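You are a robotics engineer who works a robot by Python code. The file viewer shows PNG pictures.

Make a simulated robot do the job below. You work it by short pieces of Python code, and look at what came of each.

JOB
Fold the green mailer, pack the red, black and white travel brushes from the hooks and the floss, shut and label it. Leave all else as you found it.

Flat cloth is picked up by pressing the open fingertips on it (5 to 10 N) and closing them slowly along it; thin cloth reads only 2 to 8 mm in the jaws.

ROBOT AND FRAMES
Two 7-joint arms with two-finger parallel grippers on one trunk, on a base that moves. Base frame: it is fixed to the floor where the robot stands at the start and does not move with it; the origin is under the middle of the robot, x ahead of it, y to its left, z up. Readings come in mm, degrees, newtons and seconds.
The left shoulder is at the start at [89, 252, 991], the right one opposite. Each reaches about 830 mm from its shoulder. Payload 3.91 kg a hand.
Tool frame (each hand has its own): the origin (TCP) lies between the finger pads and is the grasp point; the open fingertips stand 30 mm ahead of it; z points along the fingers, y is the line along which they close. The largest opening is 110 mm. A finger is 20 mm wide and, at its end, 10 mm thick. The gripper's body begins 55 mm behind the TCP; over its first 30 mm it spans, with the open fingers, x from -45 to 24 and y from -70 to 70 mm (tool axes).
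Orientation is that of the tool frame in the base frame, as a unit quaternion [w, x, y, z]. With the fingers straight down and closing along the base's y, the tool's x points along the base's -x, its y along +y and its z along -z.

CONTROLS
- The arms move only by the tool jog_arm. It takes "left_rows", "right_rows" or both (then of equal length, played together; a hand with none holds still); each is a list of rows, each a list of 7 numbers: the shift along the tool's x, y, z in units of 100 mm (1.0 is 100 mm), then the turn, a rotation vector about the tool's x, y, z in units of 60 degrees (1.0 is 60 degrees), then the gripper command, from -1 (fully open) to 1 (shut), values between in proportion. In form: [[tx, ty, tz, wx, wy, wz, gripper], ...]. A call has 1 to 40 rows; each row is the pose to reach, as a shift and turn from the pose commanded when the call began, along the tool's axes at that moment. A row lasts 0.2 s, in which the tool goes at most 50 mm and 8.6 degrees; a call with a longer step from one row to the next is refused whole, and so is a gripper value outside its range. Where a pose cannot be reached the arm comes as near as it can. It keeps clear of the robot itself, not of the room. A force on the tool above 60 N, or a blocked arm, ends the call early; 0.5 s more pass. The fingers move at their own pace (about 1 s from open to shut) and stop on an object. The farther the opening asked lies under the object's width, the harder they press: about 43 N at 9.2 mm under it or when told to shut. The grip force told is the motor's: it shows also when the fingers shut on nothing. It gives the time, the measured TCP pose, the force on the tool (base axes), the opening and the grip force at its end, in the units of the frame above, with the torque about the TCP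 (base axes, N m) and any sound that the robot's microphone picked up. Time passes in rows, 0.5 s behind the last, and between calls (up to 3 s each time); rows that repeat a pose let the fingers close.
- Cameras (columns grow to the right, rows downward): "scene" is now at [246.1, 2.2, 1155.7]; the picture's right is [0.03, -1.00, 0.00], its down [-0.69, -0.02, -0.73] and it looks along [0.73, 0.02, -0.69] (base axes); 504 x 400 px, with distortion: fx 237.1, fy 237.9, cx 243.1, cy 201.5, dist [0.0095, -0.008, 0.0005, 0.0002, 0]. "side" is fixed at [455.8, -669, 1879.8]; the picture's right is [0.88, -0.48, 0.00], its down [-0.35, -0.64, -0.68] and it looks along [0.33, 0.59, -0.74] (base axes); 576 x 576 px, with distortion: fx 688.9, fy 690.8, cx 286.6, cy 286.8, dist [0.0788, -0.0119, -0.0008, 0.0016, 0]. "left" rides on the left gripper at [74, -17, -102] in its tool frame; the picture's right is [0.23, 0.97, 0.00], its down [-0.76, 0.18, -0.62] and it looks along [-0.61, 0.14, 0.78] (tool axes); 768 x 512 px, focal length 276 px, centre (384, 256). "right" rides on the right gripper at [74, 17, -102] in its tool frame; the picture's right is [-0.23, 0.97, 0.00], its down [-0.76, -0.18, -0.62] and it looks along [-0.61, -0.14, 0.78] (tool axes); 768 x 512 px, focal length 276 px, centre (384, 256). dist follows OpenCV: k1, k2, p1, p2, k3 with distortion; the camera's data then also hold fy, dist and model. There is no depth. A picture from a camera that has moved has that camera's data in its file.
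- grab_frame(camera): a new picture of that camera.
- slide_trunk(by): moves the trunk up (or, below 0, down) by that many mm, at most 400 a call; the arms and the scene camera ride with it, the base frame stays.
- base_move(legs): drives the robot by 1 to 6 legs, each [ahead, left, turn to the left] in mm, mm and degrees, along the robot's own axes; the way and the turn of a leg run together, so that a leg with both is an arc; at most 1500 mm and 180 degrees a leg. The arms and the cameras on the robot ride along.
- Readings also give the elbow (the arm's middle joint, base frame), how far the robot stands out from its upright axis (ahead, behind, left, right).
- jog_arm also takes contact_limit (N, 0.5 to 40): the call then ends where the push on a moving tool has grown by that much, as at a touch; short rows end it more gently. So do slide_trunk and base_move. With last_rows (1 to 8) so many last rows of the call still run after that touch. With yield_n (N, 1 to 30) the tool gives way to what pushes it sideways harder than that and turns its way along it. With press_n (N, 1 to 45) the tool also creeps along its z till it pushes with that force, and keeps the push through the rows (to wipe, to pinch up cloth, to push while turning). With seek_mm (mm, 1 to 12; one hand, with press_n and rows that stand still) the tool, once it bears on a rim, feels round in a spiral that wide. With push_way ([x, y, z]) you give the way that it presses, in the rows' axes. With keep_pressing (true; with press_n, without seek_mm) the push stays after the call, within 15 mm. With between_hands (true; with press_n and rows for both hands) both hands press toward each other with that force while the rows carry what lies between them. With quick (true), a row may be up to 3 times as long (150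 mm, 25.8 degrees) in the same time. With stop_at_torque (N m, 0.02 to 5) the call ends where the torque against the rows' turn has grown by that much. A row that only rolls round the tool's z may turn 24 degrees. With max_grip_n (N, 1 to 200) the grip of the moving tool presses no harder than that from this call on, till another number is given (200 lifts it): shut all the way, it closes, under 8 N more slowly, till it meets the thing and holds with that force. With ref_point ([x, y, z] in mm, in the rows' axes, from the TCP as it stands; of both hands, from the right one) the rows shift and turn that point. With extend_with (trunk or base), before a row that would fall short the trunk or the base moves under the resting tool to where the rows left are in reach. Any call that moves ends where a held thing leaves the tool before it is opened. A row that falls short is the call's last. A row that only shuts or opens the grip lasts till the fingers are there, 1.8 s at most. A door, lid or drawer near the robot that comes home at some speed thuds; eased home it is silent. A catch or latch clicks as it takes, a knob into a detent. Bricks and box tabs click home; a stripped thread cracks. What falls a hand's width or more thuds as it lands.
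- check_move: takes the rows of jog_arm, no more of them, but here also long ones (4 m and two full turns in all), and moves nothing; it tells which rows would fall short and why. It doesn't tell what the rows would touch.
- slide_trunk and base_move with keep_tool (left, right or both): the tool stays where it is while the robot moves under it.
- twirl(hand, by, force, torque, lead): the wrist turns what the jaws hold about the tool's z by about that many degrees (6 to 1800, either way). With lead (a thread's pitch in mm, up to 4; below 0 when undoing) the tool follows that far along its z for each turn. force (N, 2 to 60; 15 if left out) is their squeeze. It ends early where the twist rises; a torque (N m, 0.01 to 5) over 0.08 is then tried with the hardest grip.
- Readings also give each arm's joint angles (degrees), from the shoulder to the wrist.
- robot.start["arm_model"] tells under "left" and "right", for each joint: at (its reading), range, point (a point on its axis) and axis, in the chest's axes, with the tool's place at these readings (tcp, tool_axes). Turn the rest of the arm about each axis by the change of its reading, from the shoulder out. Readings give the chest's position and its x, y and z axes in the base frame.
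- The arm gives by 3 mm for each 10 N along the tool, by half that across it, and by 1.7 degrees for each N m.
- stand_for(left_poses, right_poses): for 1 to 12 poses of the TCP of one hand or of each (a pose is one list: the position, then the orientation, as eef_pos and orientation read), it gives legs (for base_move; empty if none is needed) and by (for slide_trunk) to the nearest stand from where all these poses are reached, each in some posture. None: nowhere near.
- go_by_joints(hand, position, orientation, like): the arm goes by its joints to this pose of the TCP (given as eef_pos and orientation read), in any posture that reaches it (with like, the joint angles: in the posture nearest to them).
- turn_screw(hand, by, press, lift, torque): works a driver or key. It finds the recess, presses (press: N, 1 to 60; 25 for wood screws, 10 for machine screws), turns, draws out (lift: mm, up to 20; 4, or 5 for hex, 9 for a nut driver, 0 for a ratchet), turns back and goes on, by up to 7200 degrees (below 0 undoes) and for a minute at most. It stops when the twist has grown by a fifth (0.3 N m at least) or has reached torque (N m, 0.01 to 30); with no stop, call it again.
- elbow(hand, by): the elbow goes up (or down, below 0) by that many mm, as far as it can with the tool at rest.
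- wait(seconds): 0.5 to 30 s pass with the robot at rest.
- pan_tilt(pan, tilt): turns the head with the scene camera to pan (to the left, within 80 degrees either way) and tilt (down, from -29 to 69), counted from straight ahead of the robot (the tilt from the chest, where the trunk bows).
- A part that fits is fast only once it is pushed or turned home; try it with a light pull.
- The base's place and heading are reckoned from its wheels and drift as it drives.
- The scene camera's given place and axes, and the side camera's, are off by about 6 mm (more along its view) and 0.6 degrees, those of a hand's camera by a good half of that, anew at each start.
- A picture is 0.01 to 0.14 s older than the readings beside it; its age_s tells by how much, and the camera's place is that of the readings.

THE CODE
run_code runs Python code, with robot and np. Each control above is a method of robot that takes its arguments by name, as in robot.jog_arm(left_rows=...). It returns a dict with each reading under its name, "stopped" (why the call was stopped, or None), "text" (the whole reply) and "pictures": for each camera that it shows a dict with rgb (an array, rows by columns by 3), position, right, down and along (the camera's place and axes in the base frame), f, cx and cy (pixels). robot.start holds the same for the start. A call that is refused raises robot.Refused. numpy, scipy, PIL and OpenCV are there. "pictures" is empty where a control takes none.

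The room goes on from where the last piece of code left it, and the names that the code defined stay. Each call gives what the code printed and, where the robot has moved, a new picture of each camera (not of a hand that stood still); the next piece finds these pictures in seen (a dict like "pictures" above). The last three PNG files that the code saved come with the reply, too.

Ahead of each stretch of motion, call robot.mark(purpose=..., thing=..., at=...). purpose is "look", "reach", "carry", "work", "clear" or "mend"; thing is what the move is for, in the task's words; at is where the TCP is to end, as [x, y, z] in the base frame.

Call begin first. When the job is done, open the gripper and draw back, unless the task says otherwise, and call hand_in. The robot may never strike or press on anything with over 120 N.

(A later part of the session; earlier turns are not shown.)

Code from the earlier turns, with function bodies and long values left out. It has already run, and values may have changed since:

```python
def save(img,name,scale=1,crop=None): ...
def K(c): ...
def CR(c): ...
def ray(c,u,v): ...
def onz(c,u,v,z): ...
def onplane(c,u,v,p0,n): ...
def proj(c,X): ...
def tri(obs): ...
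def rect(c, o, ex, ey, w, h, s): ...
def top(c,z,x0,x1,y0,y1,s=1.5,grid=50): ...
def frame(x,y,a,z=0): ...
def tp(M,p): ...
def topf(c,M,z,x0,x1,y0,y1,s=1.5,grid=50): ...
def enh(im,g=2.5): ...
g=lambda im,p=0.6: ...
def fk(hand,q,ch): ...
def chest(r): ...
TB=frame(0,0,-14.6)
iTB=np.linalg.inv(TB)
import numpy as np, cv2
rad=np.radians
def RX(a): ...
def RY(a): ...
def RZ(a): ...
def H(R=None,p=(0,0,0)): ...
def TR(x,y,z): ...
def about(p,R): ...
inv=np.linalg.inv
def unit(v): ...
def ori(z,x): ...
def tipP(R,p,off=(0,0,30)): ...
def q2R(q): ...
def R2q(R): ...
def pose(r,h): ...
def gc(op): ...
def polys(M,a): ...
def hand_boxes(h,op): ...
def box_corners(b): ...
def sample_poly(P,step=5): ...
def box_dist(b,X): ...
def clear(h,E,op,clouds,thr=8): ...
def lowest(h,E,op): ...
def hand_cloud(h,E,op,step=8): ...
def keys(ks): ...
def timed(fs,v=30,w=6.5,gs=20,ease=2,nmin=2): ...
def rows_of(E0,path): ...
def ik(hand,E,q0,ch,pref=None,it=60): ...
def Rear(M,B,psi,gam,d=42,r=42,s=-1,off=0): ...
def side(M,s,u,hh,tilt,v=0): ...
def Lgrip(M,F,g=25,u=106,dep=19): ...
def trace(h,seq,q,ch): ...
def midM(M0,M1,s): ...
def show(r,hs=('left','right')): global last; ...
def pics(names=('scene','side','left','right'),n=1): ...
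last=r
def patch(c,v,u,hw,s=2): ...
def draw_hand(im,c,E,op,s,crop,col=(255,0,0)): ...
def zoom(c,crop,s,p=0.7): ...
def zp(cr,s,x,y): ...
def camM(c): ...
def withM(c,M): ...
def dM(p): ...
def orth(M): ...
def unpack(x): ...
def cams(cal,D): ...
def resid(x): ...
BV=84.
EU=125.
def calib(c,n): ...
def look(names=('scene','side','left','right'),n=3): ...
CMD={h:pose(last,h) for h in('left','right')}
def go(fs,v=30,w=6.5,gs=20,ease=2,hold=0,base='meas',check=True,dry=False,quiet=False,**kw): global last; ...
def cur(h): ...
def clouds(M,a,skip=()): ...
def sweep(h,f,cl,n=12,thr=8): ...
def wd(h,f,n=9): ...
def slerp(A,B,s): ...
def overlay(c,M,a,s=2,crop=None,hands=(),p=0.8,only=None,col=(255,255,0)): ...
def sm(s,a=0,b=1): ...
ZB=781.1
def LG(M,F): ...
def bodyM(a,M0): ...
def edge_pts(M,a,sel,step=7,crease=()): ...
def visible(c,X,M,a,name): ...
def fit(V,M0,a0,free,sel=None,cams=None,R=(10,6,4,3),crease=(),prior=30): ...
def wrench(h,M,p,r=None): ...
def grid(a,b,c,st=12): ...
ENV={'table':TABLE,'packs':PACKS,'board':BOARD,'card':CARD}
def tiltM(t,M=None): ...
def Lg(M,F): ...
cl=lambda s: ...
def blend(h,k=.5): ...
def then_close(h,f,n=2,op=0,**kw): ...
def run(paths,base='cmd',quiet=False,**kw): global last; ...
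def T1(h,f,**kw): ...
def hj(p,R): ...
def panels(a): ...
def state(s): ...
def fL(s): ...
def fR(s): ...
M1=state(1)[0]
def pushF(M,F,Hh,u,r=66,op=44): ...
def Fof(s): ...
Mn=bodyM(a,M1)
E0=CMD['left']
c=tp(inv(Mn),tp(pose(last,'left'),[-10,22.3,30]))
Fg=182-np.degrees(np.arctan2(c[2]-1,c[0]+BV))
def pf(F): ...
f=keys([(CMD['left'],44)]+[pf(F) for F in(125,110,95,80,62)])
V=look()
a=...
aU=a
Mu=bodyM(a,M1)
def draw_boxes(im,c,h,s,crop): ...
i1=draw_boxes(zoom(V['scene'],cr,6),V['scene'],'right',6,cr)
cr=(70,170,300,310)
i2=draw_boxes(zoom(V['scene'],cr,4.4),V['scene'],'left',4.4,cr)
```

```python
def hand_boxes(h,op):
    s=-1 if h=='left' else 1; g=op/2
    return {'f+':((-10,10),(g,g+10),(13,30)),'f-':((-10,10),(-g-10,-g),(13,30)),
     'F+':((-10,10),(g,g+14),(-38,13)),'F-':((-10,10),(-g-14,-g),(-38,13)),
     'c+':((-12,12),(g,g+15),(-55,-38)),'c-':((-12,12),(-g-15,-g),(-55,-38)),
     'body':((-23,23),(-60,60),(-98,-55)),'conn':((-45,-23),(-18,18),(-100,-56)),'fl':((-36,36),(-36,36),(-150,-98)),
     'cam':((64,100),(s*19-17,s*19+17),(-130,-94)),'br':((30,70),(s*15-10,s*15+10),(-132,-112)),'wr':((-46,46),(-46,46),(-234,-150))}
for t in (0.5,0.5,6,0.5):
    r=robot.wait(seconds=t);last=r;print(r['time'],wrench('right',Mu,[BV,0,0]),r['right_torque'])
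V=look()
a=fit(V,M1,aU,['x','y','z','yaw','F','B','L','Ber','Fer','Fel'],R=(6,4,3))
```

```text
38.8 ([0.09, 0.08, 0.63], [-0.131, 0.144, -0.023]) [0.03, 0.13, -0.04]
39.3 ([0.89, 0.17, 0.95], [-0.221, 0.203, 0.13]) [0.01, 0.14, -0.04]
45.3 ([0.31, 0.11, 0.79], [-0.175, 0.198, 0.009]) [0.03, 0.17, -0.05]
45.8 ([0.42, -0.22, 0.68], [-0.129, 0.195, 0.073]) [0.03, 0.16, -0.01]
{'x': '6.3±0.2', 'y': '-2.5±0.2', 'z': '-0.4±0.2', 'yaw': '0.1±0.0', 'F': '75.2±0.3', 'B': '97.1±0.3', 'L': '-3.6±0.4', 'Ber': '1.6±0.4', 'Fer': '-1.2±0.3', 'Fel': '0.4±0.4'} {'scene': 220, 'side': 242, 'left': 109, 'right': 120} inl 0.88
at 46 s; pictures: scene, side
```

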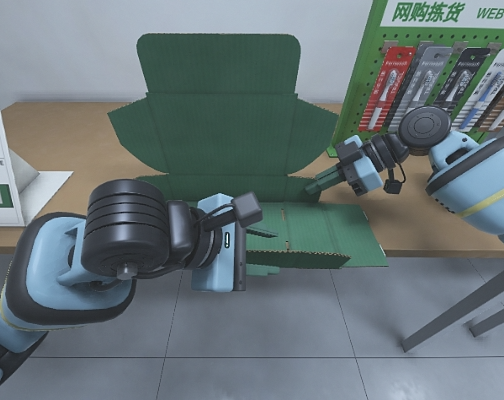

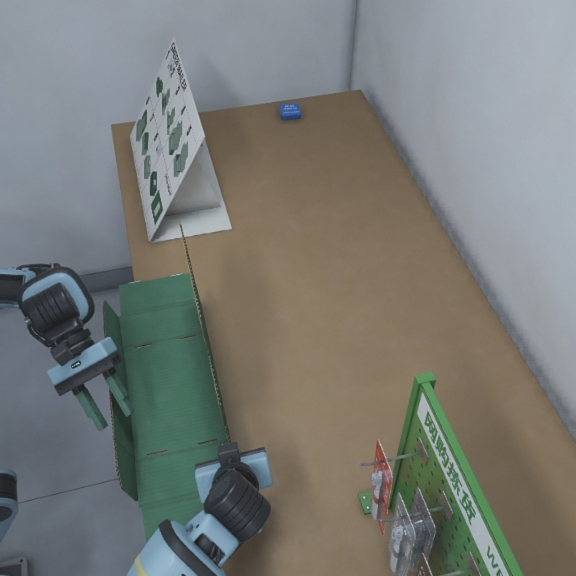

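```python
Mu=bodyM({**a,'z':0},M1);aU={'F':75.2,'B':94.5,'L':-0.5}
def earF(M,F,psi,s,d=58,r=48,gap=0,front=None,camdir=-1):
    """front ear pushed by the rear finger; the front finger stays outside the wall"""
    W=M@panels({'F':F})['F'][0];c,sn=np.cos(rad(psi)),np.sin(rad(psi))
    off=10*abs(sn)+6*abs(c)+1.3+gap
    y=s*(EU+d*c+off*sn);z=1+d*sn-off*c
    pad=z-6;fr=min(pad-8,np.interp(psi,[0,60,100,125],[-24,-12,-5,-1.8])) if front is None else front
    R=ori([1,0,0],[0,camdir,0])
    return W@tipP(R,[-r,y,(pad+fr)/2]),pad-fr
W=Mu@panels(aU)['F'][0]
print(tp(inv(W),tp(CMD['left'],[0,0,30])))
blend('left',.5)
k0=earF(Mu,75.2,0,-1,gap=9);kup=earF(Mu,75.2,0,-1,d=35,r=97,gap=4)
kmid=(tipP(slerp(CMD['left'],k0[0],.45),tp(W,[-97,-105,4])),30)
psis=[0,20,40,60,80,100,120,135,150,162]
ks=[(CMD['left'],44),kmid,(kup[0],12),earF(Mu,75.2,0,-1,d=55,r=62,gap=9)]+[earF(Mu,75.2,p,-1) for p in psis[1:]]
Rc=hand_cloud('right',pose(last,'right'),0)
for k,p in zip(ks,[0,0,0]+psis):
    print(p,round(k[1]),clear('left',k[0],k[1],{**clouds(Mu,{**aU,'Fer':p}),'R':Rc,**ENV},12))
f=keys(ks)
sweep('left',lambda s:f(s*.42),clouds(Mu,aU),thr=5,n=15)
go({'left':f},v=20,w=6,dry=True);
```

```text
[-73.5 -83.2   4.7]
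0 44 []
0 30 []
0 12 []
0 8 [('f-', 'Fer', 11.3), ('F-', 'Fer', 7.4)]
20 25 [('f-', 'Fer', 2.2), ('F-', 'Fer', -0.9)]
40 39 [('f-', 'Fer', 1.9), ('F-', 'Fer', -0.8)]
60 51 [('f-', 'Fer', 1.3), ('F-', 'Fer', -0.1)]
80 59 [('f-', 'Fer', 0.7), ('F-', 'Fer', 0.2)]
100 59 [('f+', 'F', 5.0), ('F+', 'F', 5.0), ('f+', 'Fer', 6.2), ('f-', 'Fer', 0.3), ('F+', 'Fer', 6.2), ('F-', 'Fer', 0.4)]
120 54 [('f+', 'F', 2.4), ('F+', 'F', 2.4), ('f+', 'Fer', 9.5), ('f-', 'Fer', 0.4), ('F+', 'Fer', 9.5), ('F-', 'Fer', 0.8)]
135 47 [('f+', 'F', 1.8), ('F+', 'F', 1.8), ('f-', 'Fer', 0.8), ('F-', 'Fer', 0.8)]
150 36 [('f+', 'F', 1.8), ('F+', 'F', 1.8), ('f-', 'Fer', 0.6), ('F-', 'Fer', 0.6)]
162 24 [('f+', 'F', 1.8), ('F+', 'F', 1.8), ('f-', 'Fer', 0.4), ('F-', 'Fer', 0.6)]
20 rows; every row is in reach
at 46 s; pictures: scene, side
```

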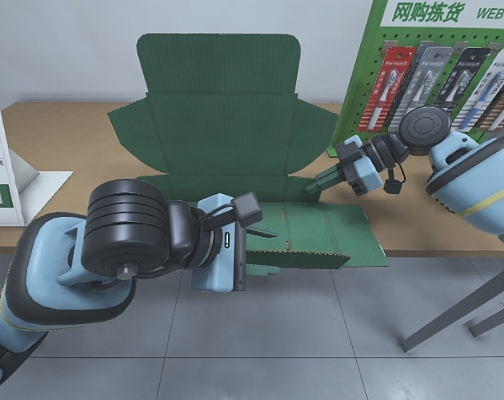

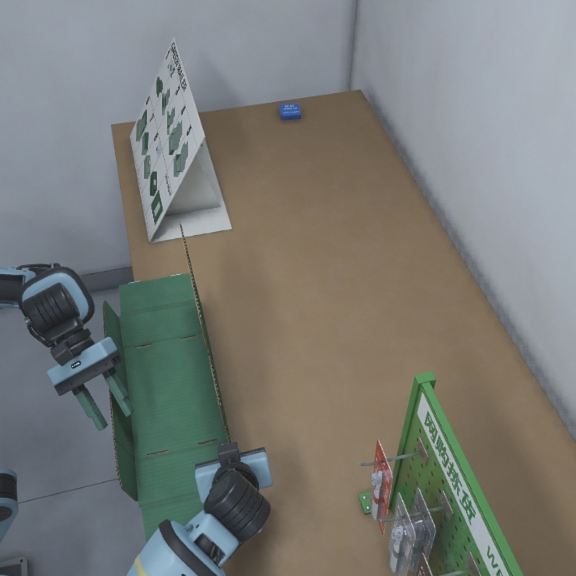

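```python
def fr_(p): return float(np.interp(p,[0,60,100,125],[-48,-26,-10,-1.8]))
def eF(p,**k): return earF(Mu,75.2,p,-1,front=fr_(p),**k)
k0=eF(0,gap=10,d=55,r=62);kup=eF(0,d=35,r=97,gap=5)
kmid=(tipP(slerp(CMD['left'],k0[0],.45),tp(W,[-98,-105,-2])),38)
ks=[(CMD['left'],44),kmid,kup,k0]+[eF(p) for p in psis[1:]]
f=keys(ks)
sweep('left',lambda s:f(s*.45),clouds(Mu,aU),thr=5,n=15)
robot.mark(purpose='work',thing='front right ear of the green mailer',at=f(1)[0][:3,3].tolist())
go({'left':f},v=lambda s:24 if s<.42 else 15,w=6,gs=12,hold=2,max_grip_n=10);
V=look()
a=fit(V,M1,{**a,'Fer':155},['x','y','z','yaw','F','B','Ber','Fer','Fel'],R=(10,6,4,3))
save(overlay(V['left'],bodyM(a,M1),a,1.5,hands=['left']),'c.png');save(overlay(V['side'],bodyM(a,M1),a,3,(40,240,340,576),hands=['left']),'a.png')
```

```text
left 26 rows; off target (tool) [-0.2  1.1  1.7] [ 0.3 -0.   0.1] q [ 130.    9.  -85.  106. -100.   96.    5.]
   time: 51.5
   left_eef_pos: [516.3, 31.8, 857.5]
   left_orientation: [0.081, -0.604, 0.786, -0.104]
   left_wrist_force: [-0.3, -0.6, -0.6]
   left_mean force: [0.16, -1.11, 0.57]
   left_torque: [-0.03, -0.04, -0.02]
   left_finger_gap: 36.2
   left_finger_force: 1.2
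{'x': '2.5±0.6', 'y': '-0.4±0.5', 'z': '0.6±0.4', 'yaw': '-1.6±0.2', 'F': '86.7±0.7', 'B': '94.5±0.1', 'Ber': '-4.6±0.6', 'Fer': '147.7±1.1', 'Fel': '-7.3±1.1'} {'scene': 34, 'side': 58, 'left': 13, 'right': 41} inl 0.72
at 51 s; pictures: scene, left, side, c.png, a.png
```

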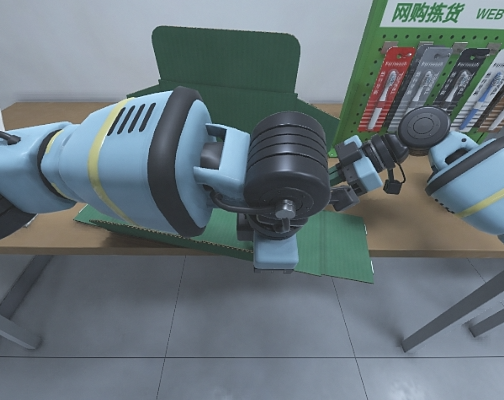

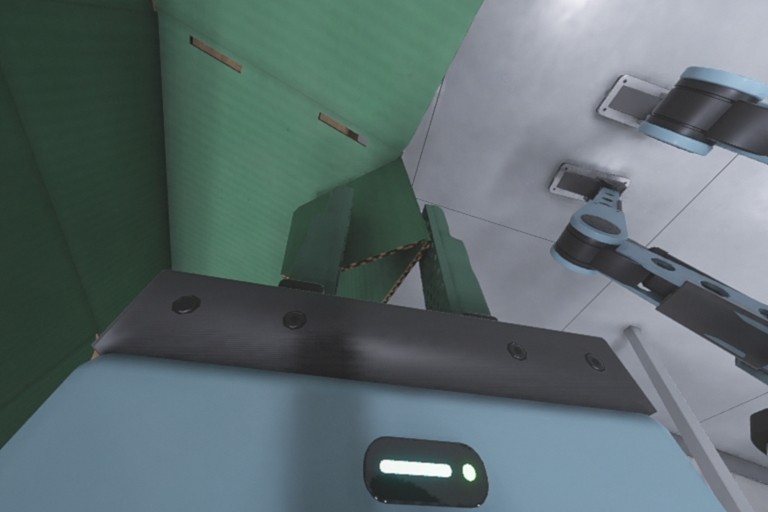

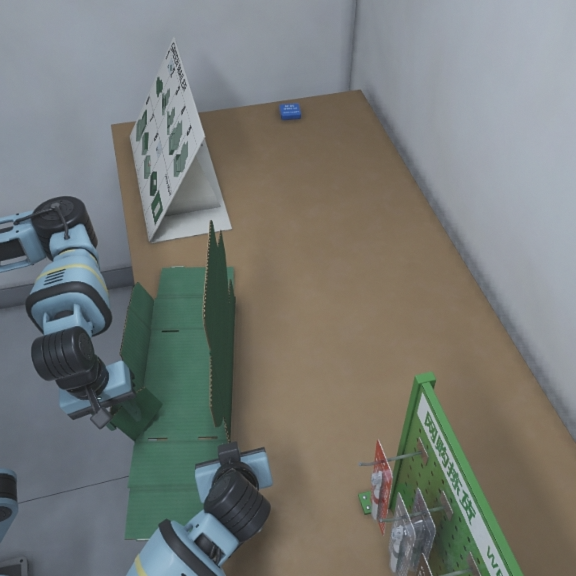

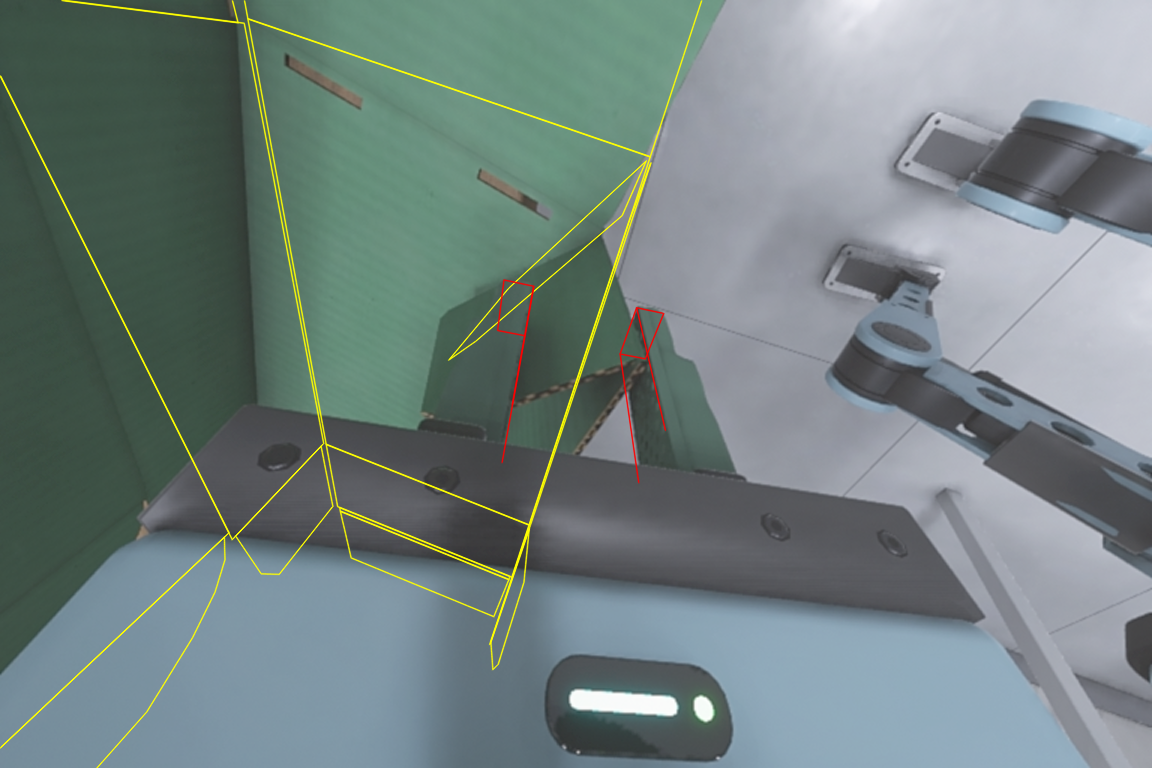

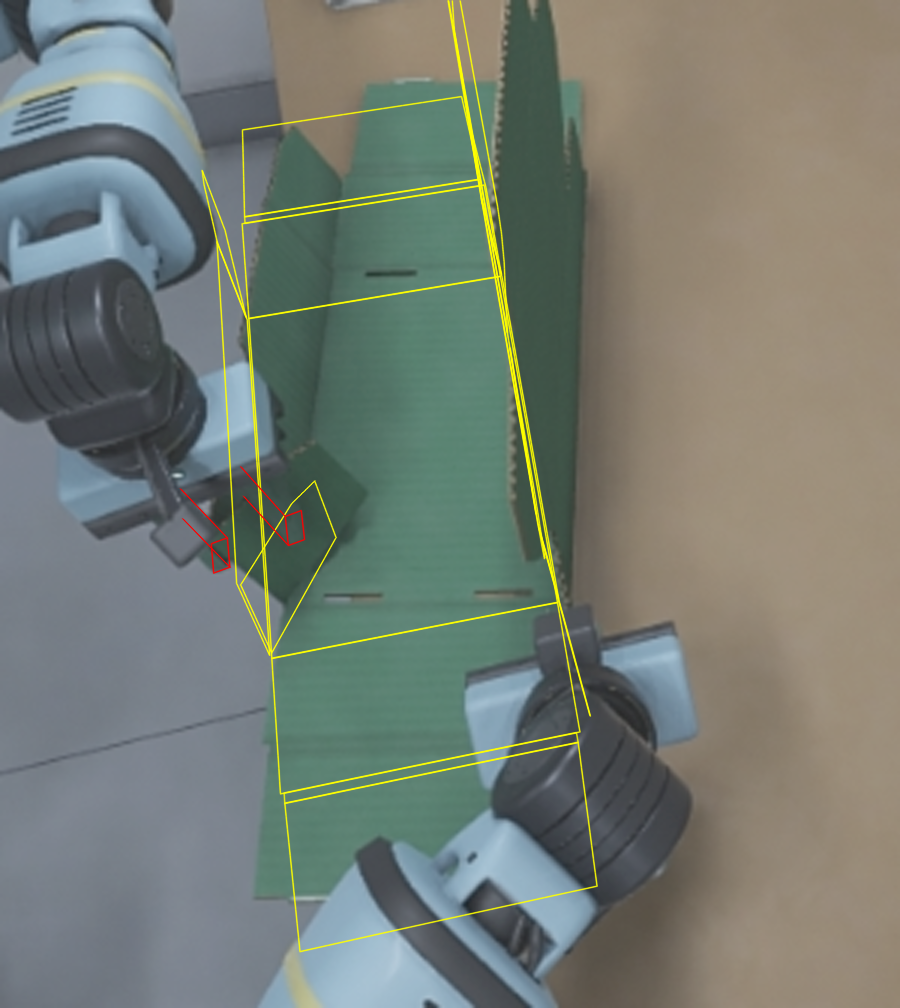

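```python
M2=Mu@about([BV,-EU,0],RZ(-13))
a=fit(V,M2,{'F':70,'B':94.5,'Fer':140,'Ber':-13},['x','y','z','yaw','F','B','Ber','Fer','Fel'],R=(18,12,8,6,4,3))
Mn=bodyM(a,M2);print(tp(iTB,Mn[:3,3]),np.degrees(np.arctan2(*(iTB@Mn)[[1,0],0])))
print((inv(Mn@panels(a)['Ber'][0])@pose(last,'right')@TR(0,0,30)).round(2))
print((inv(Mn@panels(a)['F'][0])@pose(last,'left')@TR(0,0,30)).round(2))
save(overlay(V['left'],Mn,a,1.5,hands=['left']),'c.png');save(overlay(V['side'],Mn,a,3,(40,240,340,576),hands=['left']),'a.png')
```

```text
{'x': '-1.8±0.2', 'y': '-1.8±0.3', 'z': '0.3±0.2', 'yaw': '0.4±0.1', 'F': '68.3±0.5', 'B': '93.5±0.1', 'Ber': '-10.1±0.5', 'Fer': '140.2±0.6', 'Fel': '2.0±0.6'} {'scene': 90, 'side': 266, 'left': 32, 'right': 87} inl 0.87
[615.5 247.7 781.2] -12.79106923733753
[[ -0.8  -0.   -0.6  44.5]
 [ -0.6  -0.    0.8 -45.2]
 [ -0.    1.    0.    0.6]
 [  0.    0.    0.    1. ]]
[[   0.1   -0.1    1.   -46.9]
 [  -1.    -0.2    0.1 -110.2]
 [   0.2   -1.    -0.1    8.9]
 [   0.     0.     0.     1. ]]
at 51 s; pictures: c.png, a.png
```

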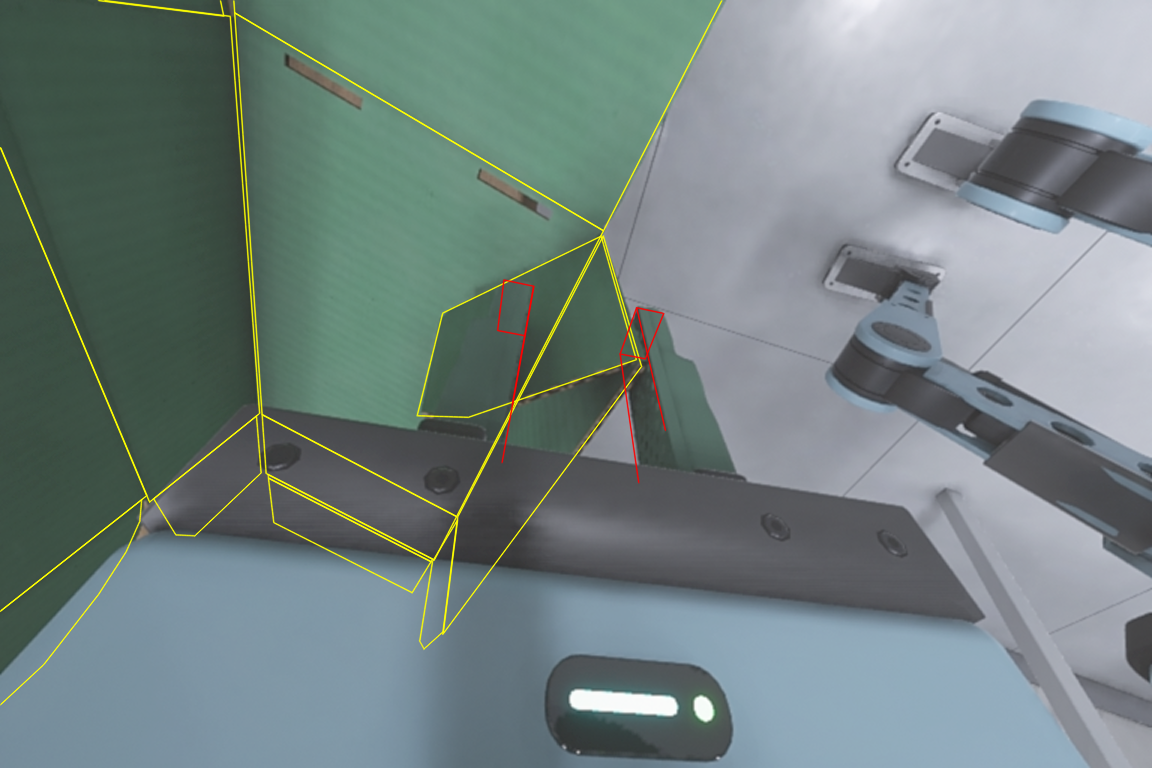

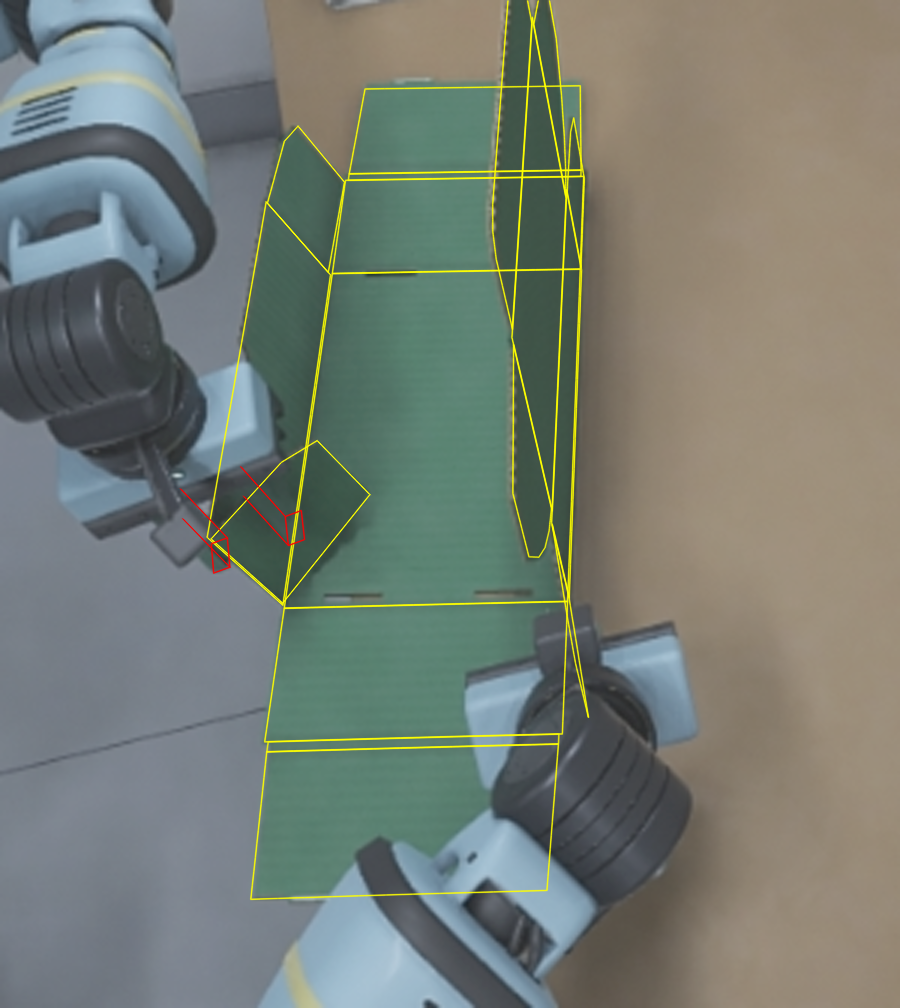

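```python
aV=a;Mv=Mn
blend('left',.5)
Gw=inv(Mv@panels(aV)['F'][0])@CMD['left']
hp=tp(Mv,[BV,-EU,0])
def Ms(s): return about(hp,RZ(12.8*s))@Mv
def f(s): return Ms(s)@panels({'F':68.3+5*s})['F'][0]@Gw,24
robot.mark(purpose='mend',thing='green mailer',at=f(1)[0][:3,3].tolist())
p=[(CMD['left'],24)]*3+T1('left',f,v=10,w=3,ease=1)
run({'left':p},max_grip_n=10);
V=look()
M2=Ms(1)
a=fit(V,M2,{'F':73,'B':94,'Fer':142,'Ber':0},['x','y','z','yaw','F','B','Ber','Fer','Fel'],R=(14,8,6,4,3))
Mn=bodyM(a,M2);print(tp(iTB,Mn[:3,3]),np.degrees(np.arctan2(*(iTB@Mn)[[1,0],0])))
save(overlay(V['left'],Mn,a,1.5,hands=['left']),'c.png')
```

```text
left 9 rows; off target (tool) [ 0.6 -0.4  1.6] [ 0.4 -0.5 -0.4] q [130.   0. -84.  93. -96. 100.  15.]
   time: 53.6
   left_eef_pos: [506.2, -8.2, 858.2]
   left_orientation: [0.074, -0.693, 0.715, -0.056]
   left_wrist_force: [0.1, -0.9, 0.5]
   left_torque: [-0.01, 0.0, -0.03]
   left_finger_gap: 24.5
   left_finger_force: 1.3
{'x': '4.0±0.2', 'y': '3.8±0.4', 'z': '0.0±0.2', 'yaw': '-2.1±0.0', 'F': '76.4±0.3', 'B': '94.2±0.1', 'Ber': '-0.6±0.4', 'Fer': '144.6±0.5', 'Fel': '-0.6±0.4'} {'scene': 125, 'side': 216, 'left': 29, 'right': 120} inl 0.89
[589.8 235.9 781.2] -2.04964371129528
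at 54 s; pictures: scene, left, side, c.png
```

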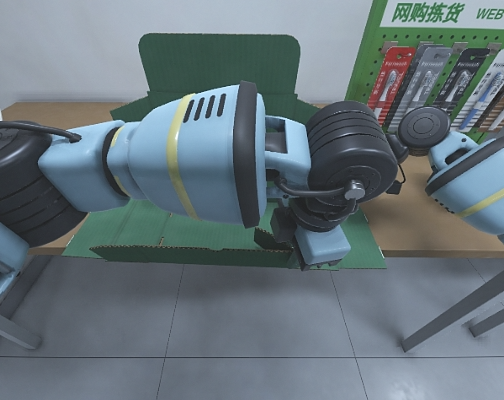

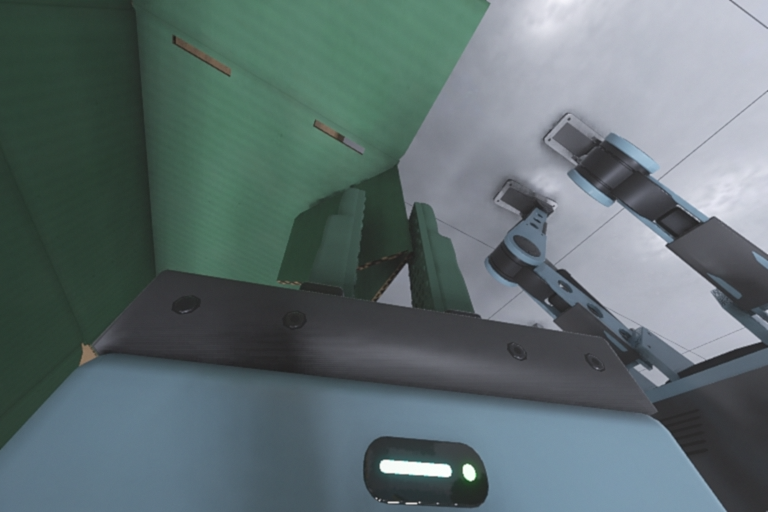

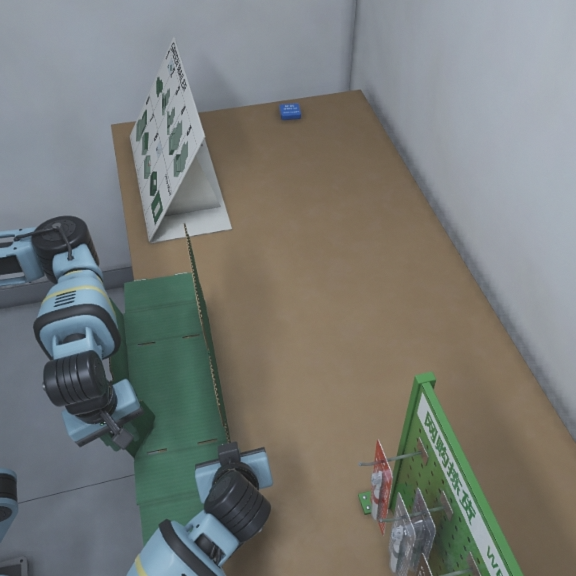

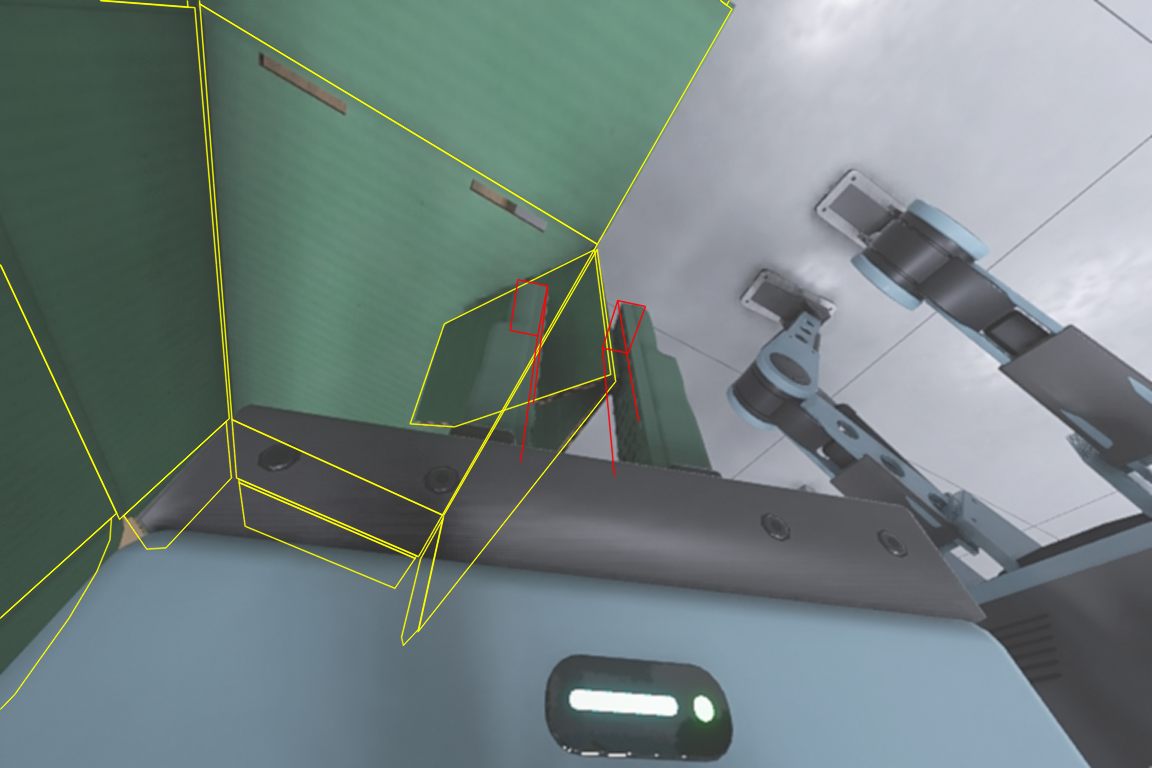

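```python
aV=a;Mv=bodyM({**a,'z':0},M2)
robot.mark(purpose='work',thing='front right ear of the green mailer',at=CMD['left'][:3,3].tolist())
run({'left':[(CMD['left'],17.5)]},max_grip_n=10);
V=look(('left','side'))
a=fit(V,Mv,{'F':aV['F'],'B':94.2,'Fer':153,'Ber':0},['x','y','yaw','F','Fer'],R=(8,6,4,3))
W=Mv@panels({'F':75})['F'][0]
print((inv(W)@CMD['left']@TR(0,0,30)).round(2))
def earPinchF(M,F,psi,s,d=54,r=46,gam=0,camdir=-1):
    n='Fel' if s>0 else 'Fer';W=M@panels({'F':F,n:psi})[n][0]
    R=ori([np.cos(rad(gam)),-s*np.sin(rad(gam)),0],[0,camdir,0]);return W@tipP(R,[-r,s*d,0])
R_=CMD['left'][:3,:3]
k1=(tipP(R_,tp(W,[-50,-138,24])),66);k2=(tipP(R_,tp(W,[-108,-136,18])),60)
E3=earPinchF(Mv,74,0,1,r=108,d=30,gam=-10);E4=earPinchF(Mv,74,0,1,gam=-10)
f=keys([(CMD['left'],17.5),k1,k2,(E3,44),(earPinchF(Mv,74,0,1,r=80,d=50,gam=-10),44),(E4,44)])
aa={'F':75,'B':94.2,'Fer':85}
sweep('left',f,{**clouds(Mv,aa),'R':hand_cloud('right',pose(last,'right'),0),**ENV},thr=8,n=20)
seq=[f(s) for s in np.linspace(0,1,12)]+[(earPinchF(Mv,min(88,74+p/4),p,1,gam=-10),0) for p in range(15,160,20)]
print(robot.check_move(left_rows=rows_of(CMD['left'],seq))['text'])
for E,o in seq[12:]: print(clear('left',E,0,clouds(Mv,{'F':88,'B':90,'Fer':85},skip=('Fel',)),10),end=' ')
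```

```text
left 1 rows; off target (tool) [ 0.7 -0.5  1.4] [ 0.2 -0.3 -0.1] q [130.   0. -84.  93. -96. 100.  15.]
   time: 54.4
   left_eef_pos: [506.3, -8.3, 858.4]
   left_orientation: [0.072, -0.691, 0.717, -0.056]
   left_wrist_force: [-0.4, 0.0, -0.1]
   left_mean force: [0.49, -0.64, 0.36]
   left_torque: [-0.08, -0.04, -0.02]
   left_finger_gap: 16.6
   left_finger_force: 0.8
{'x': '0.6±0.1', 'y': '-1.4±0.5', 'yaw': '-0.3±0.0', 'F': '77.8±1.1', 'Fer': '154.9±0.6'} {'left': 23, 'side': 225} inl 0.89
[[   0.1   -0.1    1.   -47.9]
 [  -1.    -0.2    0.1 -117.3]
 [   0.2   -1.    -0.1    8.2]
 [   0.     0.     0.     1. ]]
0.0 [('f+', 'F', -1.9), ('F+', 'F', -3.7), ('f+', 'Fer', -1.2), ('f-', 'Fer', 1.8), ('F+', 'Fer', -2.9), ('F-', 'Fer', 1.3)]
0.05 [('f-', 'Fer', -4.2), ('F-', 'Fer', -6.0)]
0.11 [('f-', 'Fer', -4.4), ('F-', 'Fer', 6.4)]
every row is in reach
[] [] [] [] [] [] [] [('F-', 'F', 5.2)]
at 54 s; pictures: scene, left, side
```

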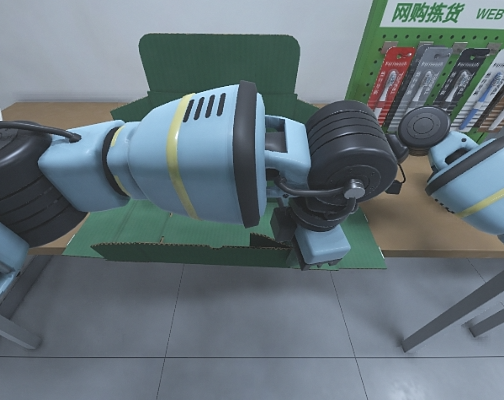

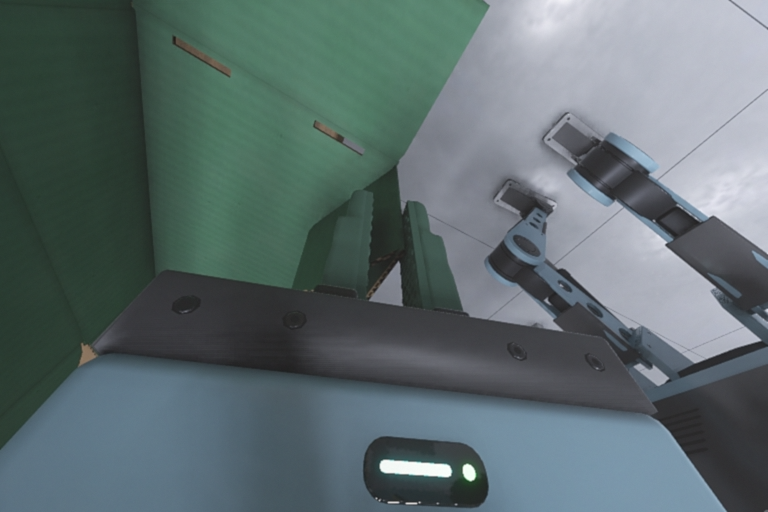

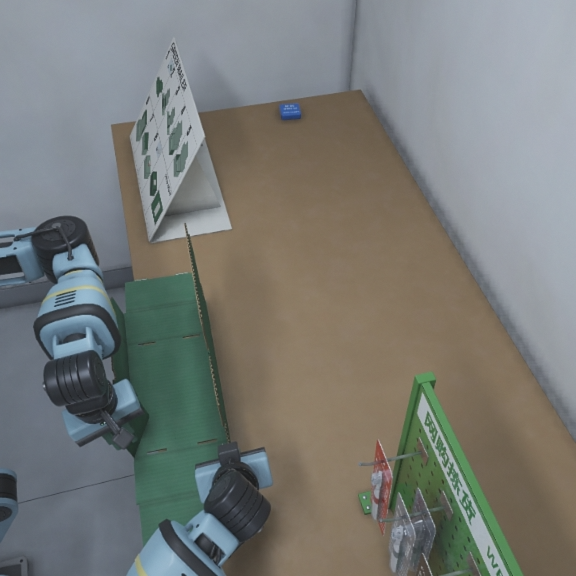

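```python
Mv=bodyM(a,Mv);W=Mv@panels({'F':75})['F'][0]
k1=(tipP(R_,tp(W,[-54,-150,22])),64);k2=(tipP(R_,tp(W,[-108,-144,18])),64)
E3=earPinchF(Mv,75,0,1,r=108,d=10,gam=-10);E4=earPinchF(Mv,75,0,1,gam=-10)
f=keys([(CMD['left'],17.5),k1,k2,(E3,44),(earPinchF(Mv,75,0,1,r=84,d=48,gam=-10),44),(E4,44)])
sweep('left',f,{**clouds(Mv,aa),'R':hand_cloud('right',pose(last,'right'),0),**ENV},thr=6,n=25)
robot.mark(purpose='reach',thing='front left ear of the green mailer',at=E4[:3,3].tolist())
go({'left':f},v=lambda s:16 if s<.12 else (38 if s<.8 else 22),w=6,gs=22,max_grip_n=200);
V=look()
a=fit(V,Mv,{'F':75,'B':94.2,'Fer':85,'Ber':0},['x','y','z','yaw','F','B','Ber','Fer','Fel'],R=(14,8,6,4,3))
Mn=bodyM(a,Mv);print(tp(iTB,Mn[:3,3]),np.degrees(np.arctan2(*(iTB@Mn)[[1,0],0])))
save(overlay(V['scene'],Mn,a,4,(60,100,420,300),hands=['left']),'b.png')
```

```text
0.0 [('f+', 'F', -2.2), ('F+', 'F', -4.0), ('f+', 'Fer', -1.5), ('f-', 'Fer', 2.8), ('F+', 'Fer', -3.2), ('F-', 'Fer', 2.2)]
0.04 [('f-', 'Fer', -5.0), ('F-', 'Fer', -6.0)]
0.08 [('f-', 'Fer', -0.9), ('F-', 'Fer', -0.1)]
0.12 [('f-', 'Fer', -0.4)]
left 18 rows; off target (tool) [-0.4 -1.  -1.7] [ 0.1 -0.2 -0.2] q [137.  49. -93. 128. -98.  96. -13.]
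   time: 58.5
   left_eef_pos: [581.6, 274.7, 857.0]
   left_orientation: [0.149, -0.598, 0.786, -0.053]
   left_wrist_force: [-0.2, -0.9, -0.4]
   left_torque: [0.02, 0.01, -0.01]
   left_finger_gap: 43.7
   left_finger_force: 0.1
{'x': '1.7±0.2', 'y': '2.9±0.3', 'z': '-0.8±0.1', 'yaw': '-0.4±0.0', 'F': '75.1±0.2', 'B': '94.5±0.1', 'Ber': '-0.1±0.4', 'Fer': '83.6±0.4', 'Fel': '0.3±0.3'} {'scene': 295, 'side': 238, 'left': 95, 'right': 130} inl 0.82
[592.1 237.3 780.3] -2.7401450663867277
at 58 s; pictures: scene, left, side, b.png
```

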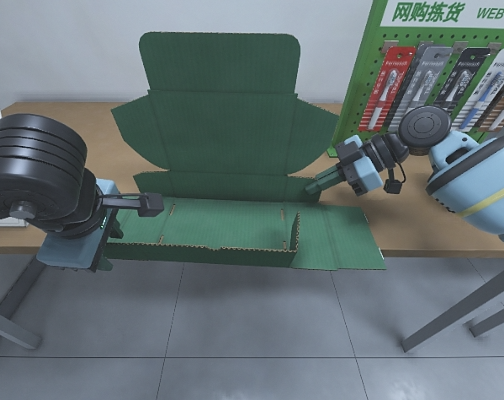

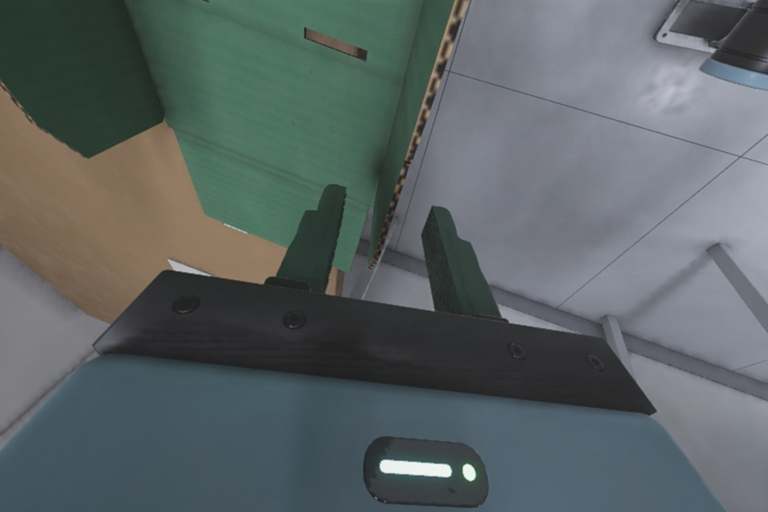

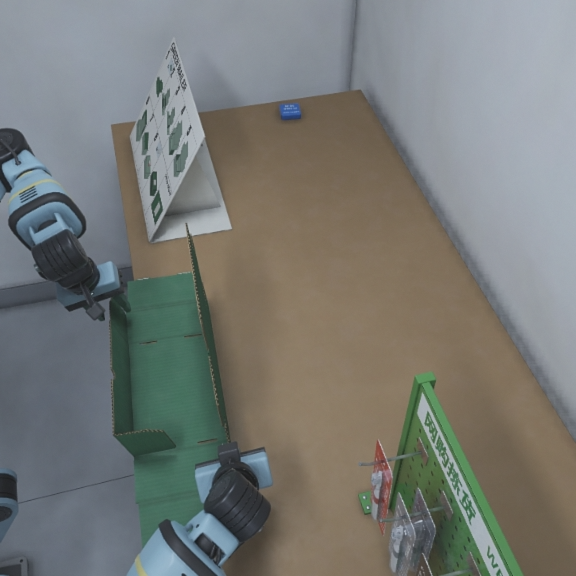

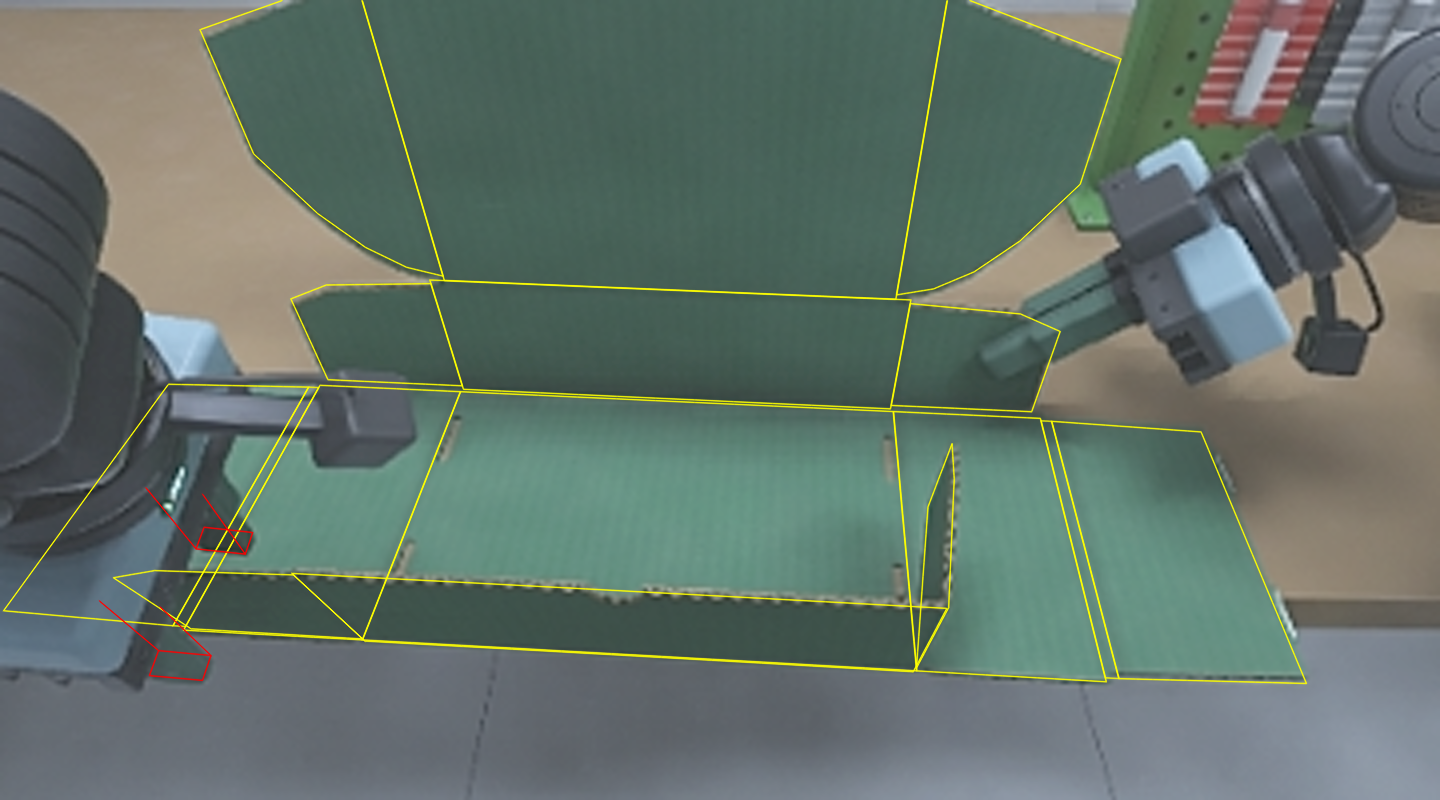

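```python
aW=a;Mw=bodyM({**a,'z':0},Mv)
blend('left',.5)
Ep=earPinchF(Mw,75.1,0,1,gam=-10)
robot.mark(purpose='work',thing='ears of the green mailer',at=earPinchF(Mw,88,158,1,gam=-10)[:3,3].tolist())
run({'left':[(Ep,20),(Ep,0),(Ep,0)]});
print(last['right_wrist_force'])
np.set_printoptions(precision=3)
GR=inv(Mw@panels({'B':94.5,'Ber':-0.1})['Ber'][0])@pose(last,'right');print(GR@TR(0,0,30),np.degrees(np.arctan2(-GR[0,2],GR[1,2])))
print(inv(CMD['right'])@pose(last,'right'))
np.set_printoptions(precision=1)
blend('right',.7);blend('left',.3)
GR=inv(Mw@panels({'B':94.5,'Ber':-0.1})['Ber'][0])@CMD['right']
GLe=inv(Mw@panels({'F':75.1,'Fel':0})['Fel'][0])@CMD['left']
Mx=TB@frame(586,236,0.8,ZB)
def state(s):
    return midM(Mw,Mx,sm(s,0,.6)),{'F':75.1+(88-75.1)*sm(s,0,.5),'Fel':158*s,'B':94.5+(87-94.5)*sm(s,0,.4),'Ber':87*s,'Fer':83.6}
def fL(s): M,b=state(s);return M@panels(b)['Fel'][0]@GLe,0
def fR(s): M,b=state(s);return M@panels(b)['Ber'][0]@GR,0
print('R');sweep('right',fR,lambda s:{**clouds(*state(s),skip=('Ber',)),**ENV,'L':hand_cloud('left',fL(s)[0],0)},thr=15)
print('L');sweep('left',fL,lambda s:{**clouds(*state(s),skip=('Fel',)),**ENV},thr=12)
go({'left':fL,'right':fR},v=22,w=7,dry=True);
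```

```text
left 3 rows; off target (tool) [1.2 0.6 0.2] [ 0.  -0.2 -0.1] q [137.  49. -93. 128. -98.  96. -14.]
   time: 59.4
   left_eef_pos: [584.1, 276.4, 854.6]
   left_orientation: [0.148, -0.595, 0.789, -0.052]
   left_wrist_force: [0.3, -1.1, 1.2]
   left_mean force: [0.51, -0.8, 0.12]
   left_torque: [-0.1, -0.05, 0.04]
   left_finger_gap: 1.9
   left_finger_force: 42.5
[-0.1, 1.6, 0.8]
[[ -0.764  -0.002  -0.645  45.344]
 [ -0.645  -0.028   0.764 -45.361]
 [ -0.019   1.      0.02   -0.351]
 [  0.      0.      0.      1.   ]] 40.17865170747095
[[ 1.    -0.02   0.007  0.126]
 [ 0.02   1.    -0.018 -2.874]
 [-0.007  0.018  1.    -0.588]
 [ 0.     0.     0.     1.   ]]
R
0.73 [('body', 'Fer', 10.0)]
0.82 [('F+', 'Fer', 10.7), ('body', 'Fer', 9.8)]
0.91 [('cam', 'F', 10.4), ('F+', 'Fer', 7.3), ('F-', 'Fer', 12.5), ('c+', 'Fer', 10.9), ('body', 'Fer', 10.0), ('cam', 'Fer', 11.4)]
1.0 [('cam', 'F', 6.6), ('F+', 'Fer', 8.3), ('F-', 'Fer', 7.8), ('c+', 'Fer', 11.4), ('c-', 'Fer', 11.4), ('body', 'Fer', 9.7), ('cam', 'Fer', 8.1)]
L
1.0 [('f-', 'F', 8.3), ('F-', 'F', 3.1)]
25 rows; every row is in reach
at 59 s; pictures: scene, left, side
```

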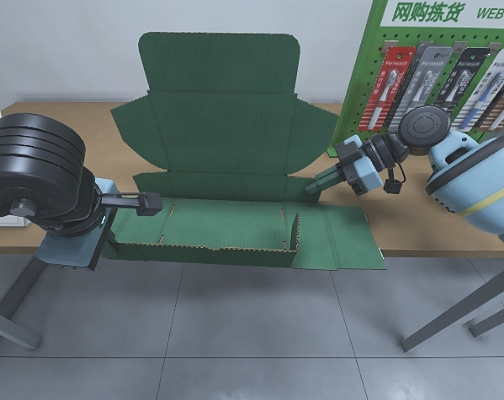

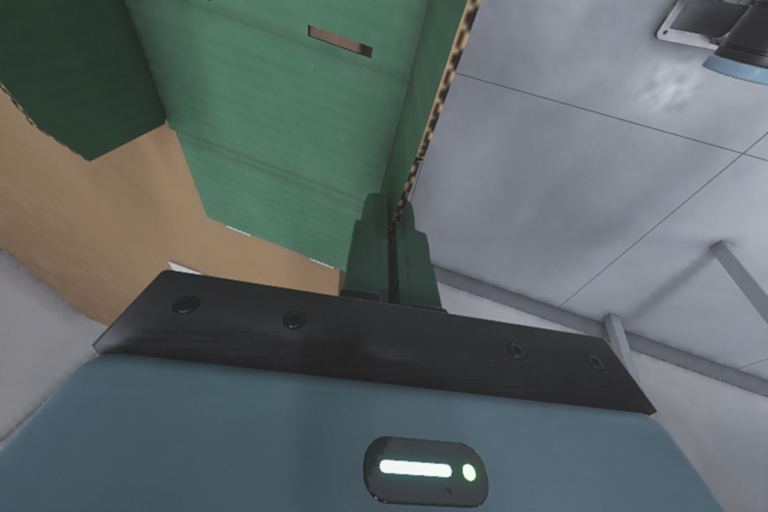

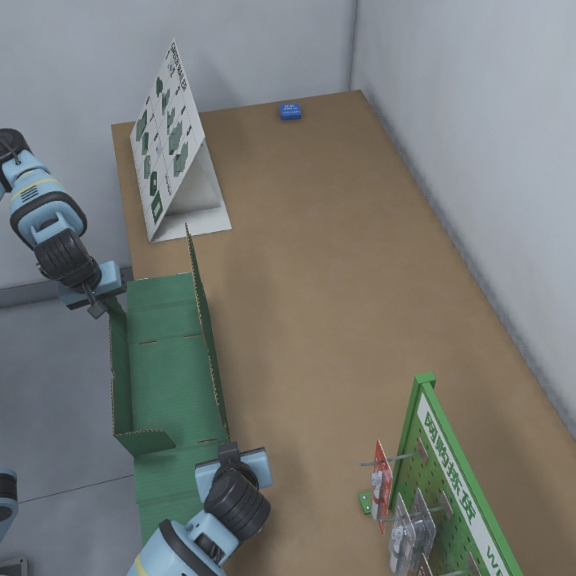

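```python
def state(s):
    return midM(Mw,Mx,sm(s,0,.6)),{'F':75.1+(88-75.1)*sm(s,0,.5),'Fel':157*s,'B':94.5+(87.5-94.5)*sm(s,0,.4),'Ber':87*s,'Fer':83.6}
go({'left':fL,'right':fR},v=20,w=6.5,hold=2);
V=look()
a=fit(V,Mx,state(1)[1],['x','y','z','yaw','roll','F','B','Ber','Fer','Fel'],R=(10,8,6,4,3))
Mn=bodyM(a,Mx);print(tp(iTB,Mn[:3,3]),np.degrees(np.arctan2(*(iTB@Mn)[[1,0],0])))
save(overlay(V['side'],Mn,a,3,(40,200,340,576),hands=['left','right']),'a.png');save(overlay(V['right'],Mn,a,1.5,hands=['right']),'c.png')
```

```text
left 28 rows; off target (tool) [-2.1  0.   0.1] [-0.6 -0.3 -0.9] q [ 133.   40.  -89.  115.  -87.   82. -170.]
right 28 rows; off target (tool) [-0.1 -1.   1.6] [0.4 0.  0.3] q [100.  27. -63. 118.  29. -96.  64.]
   time: 65.1
   left_eef_pos: [581.5, 173.0, 858.5]
   left_orientation: [0.087, 0.639, 0.762, -0.047]
   left_wrist_force: [2.1, -2.6, 2.5]
   left_mean force: [2.81, -1.62, 2.1]
   left_torque: [-0.29, -0.19, 0.52]
   left_finger_gap: 1.9
   left_finger_force: 42.6
   right_eef_pos: [615.0, -50.9, 848.6]
   right_orientation: [0.401, 0.074, 0.913, -0.032]
   right_wrist_force: [-1.8, 0.4, 2.9]
   right_mean force: [-2.24, 1.3, 3.18]
   right_torque: [0.19, 0.11, 0.12]
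   right_finger_gap: 1.9
   right_finger_force: 43.1
{'x': '1.1±0.2', 'y': '-0.1±0.2', 'z': '-1.6±0.2', 'yaw': '0.2±0.0', 'roll': '0.0±0.1', 'F': '87.9±0.3', 'B': '87.2±0.1', 'Ber': '82.2±1.2', 'Fer': '82.1±1.3', 'Fel': '154.8±0.4'} {'scene': 126, 'side': 279, 'left': 55, 'right': 5} inl 0.9
[587.1 236.  779.5] 0.9738571425873065
at 65 s; pictures: scene, right, left, side, a.png, c.png
```

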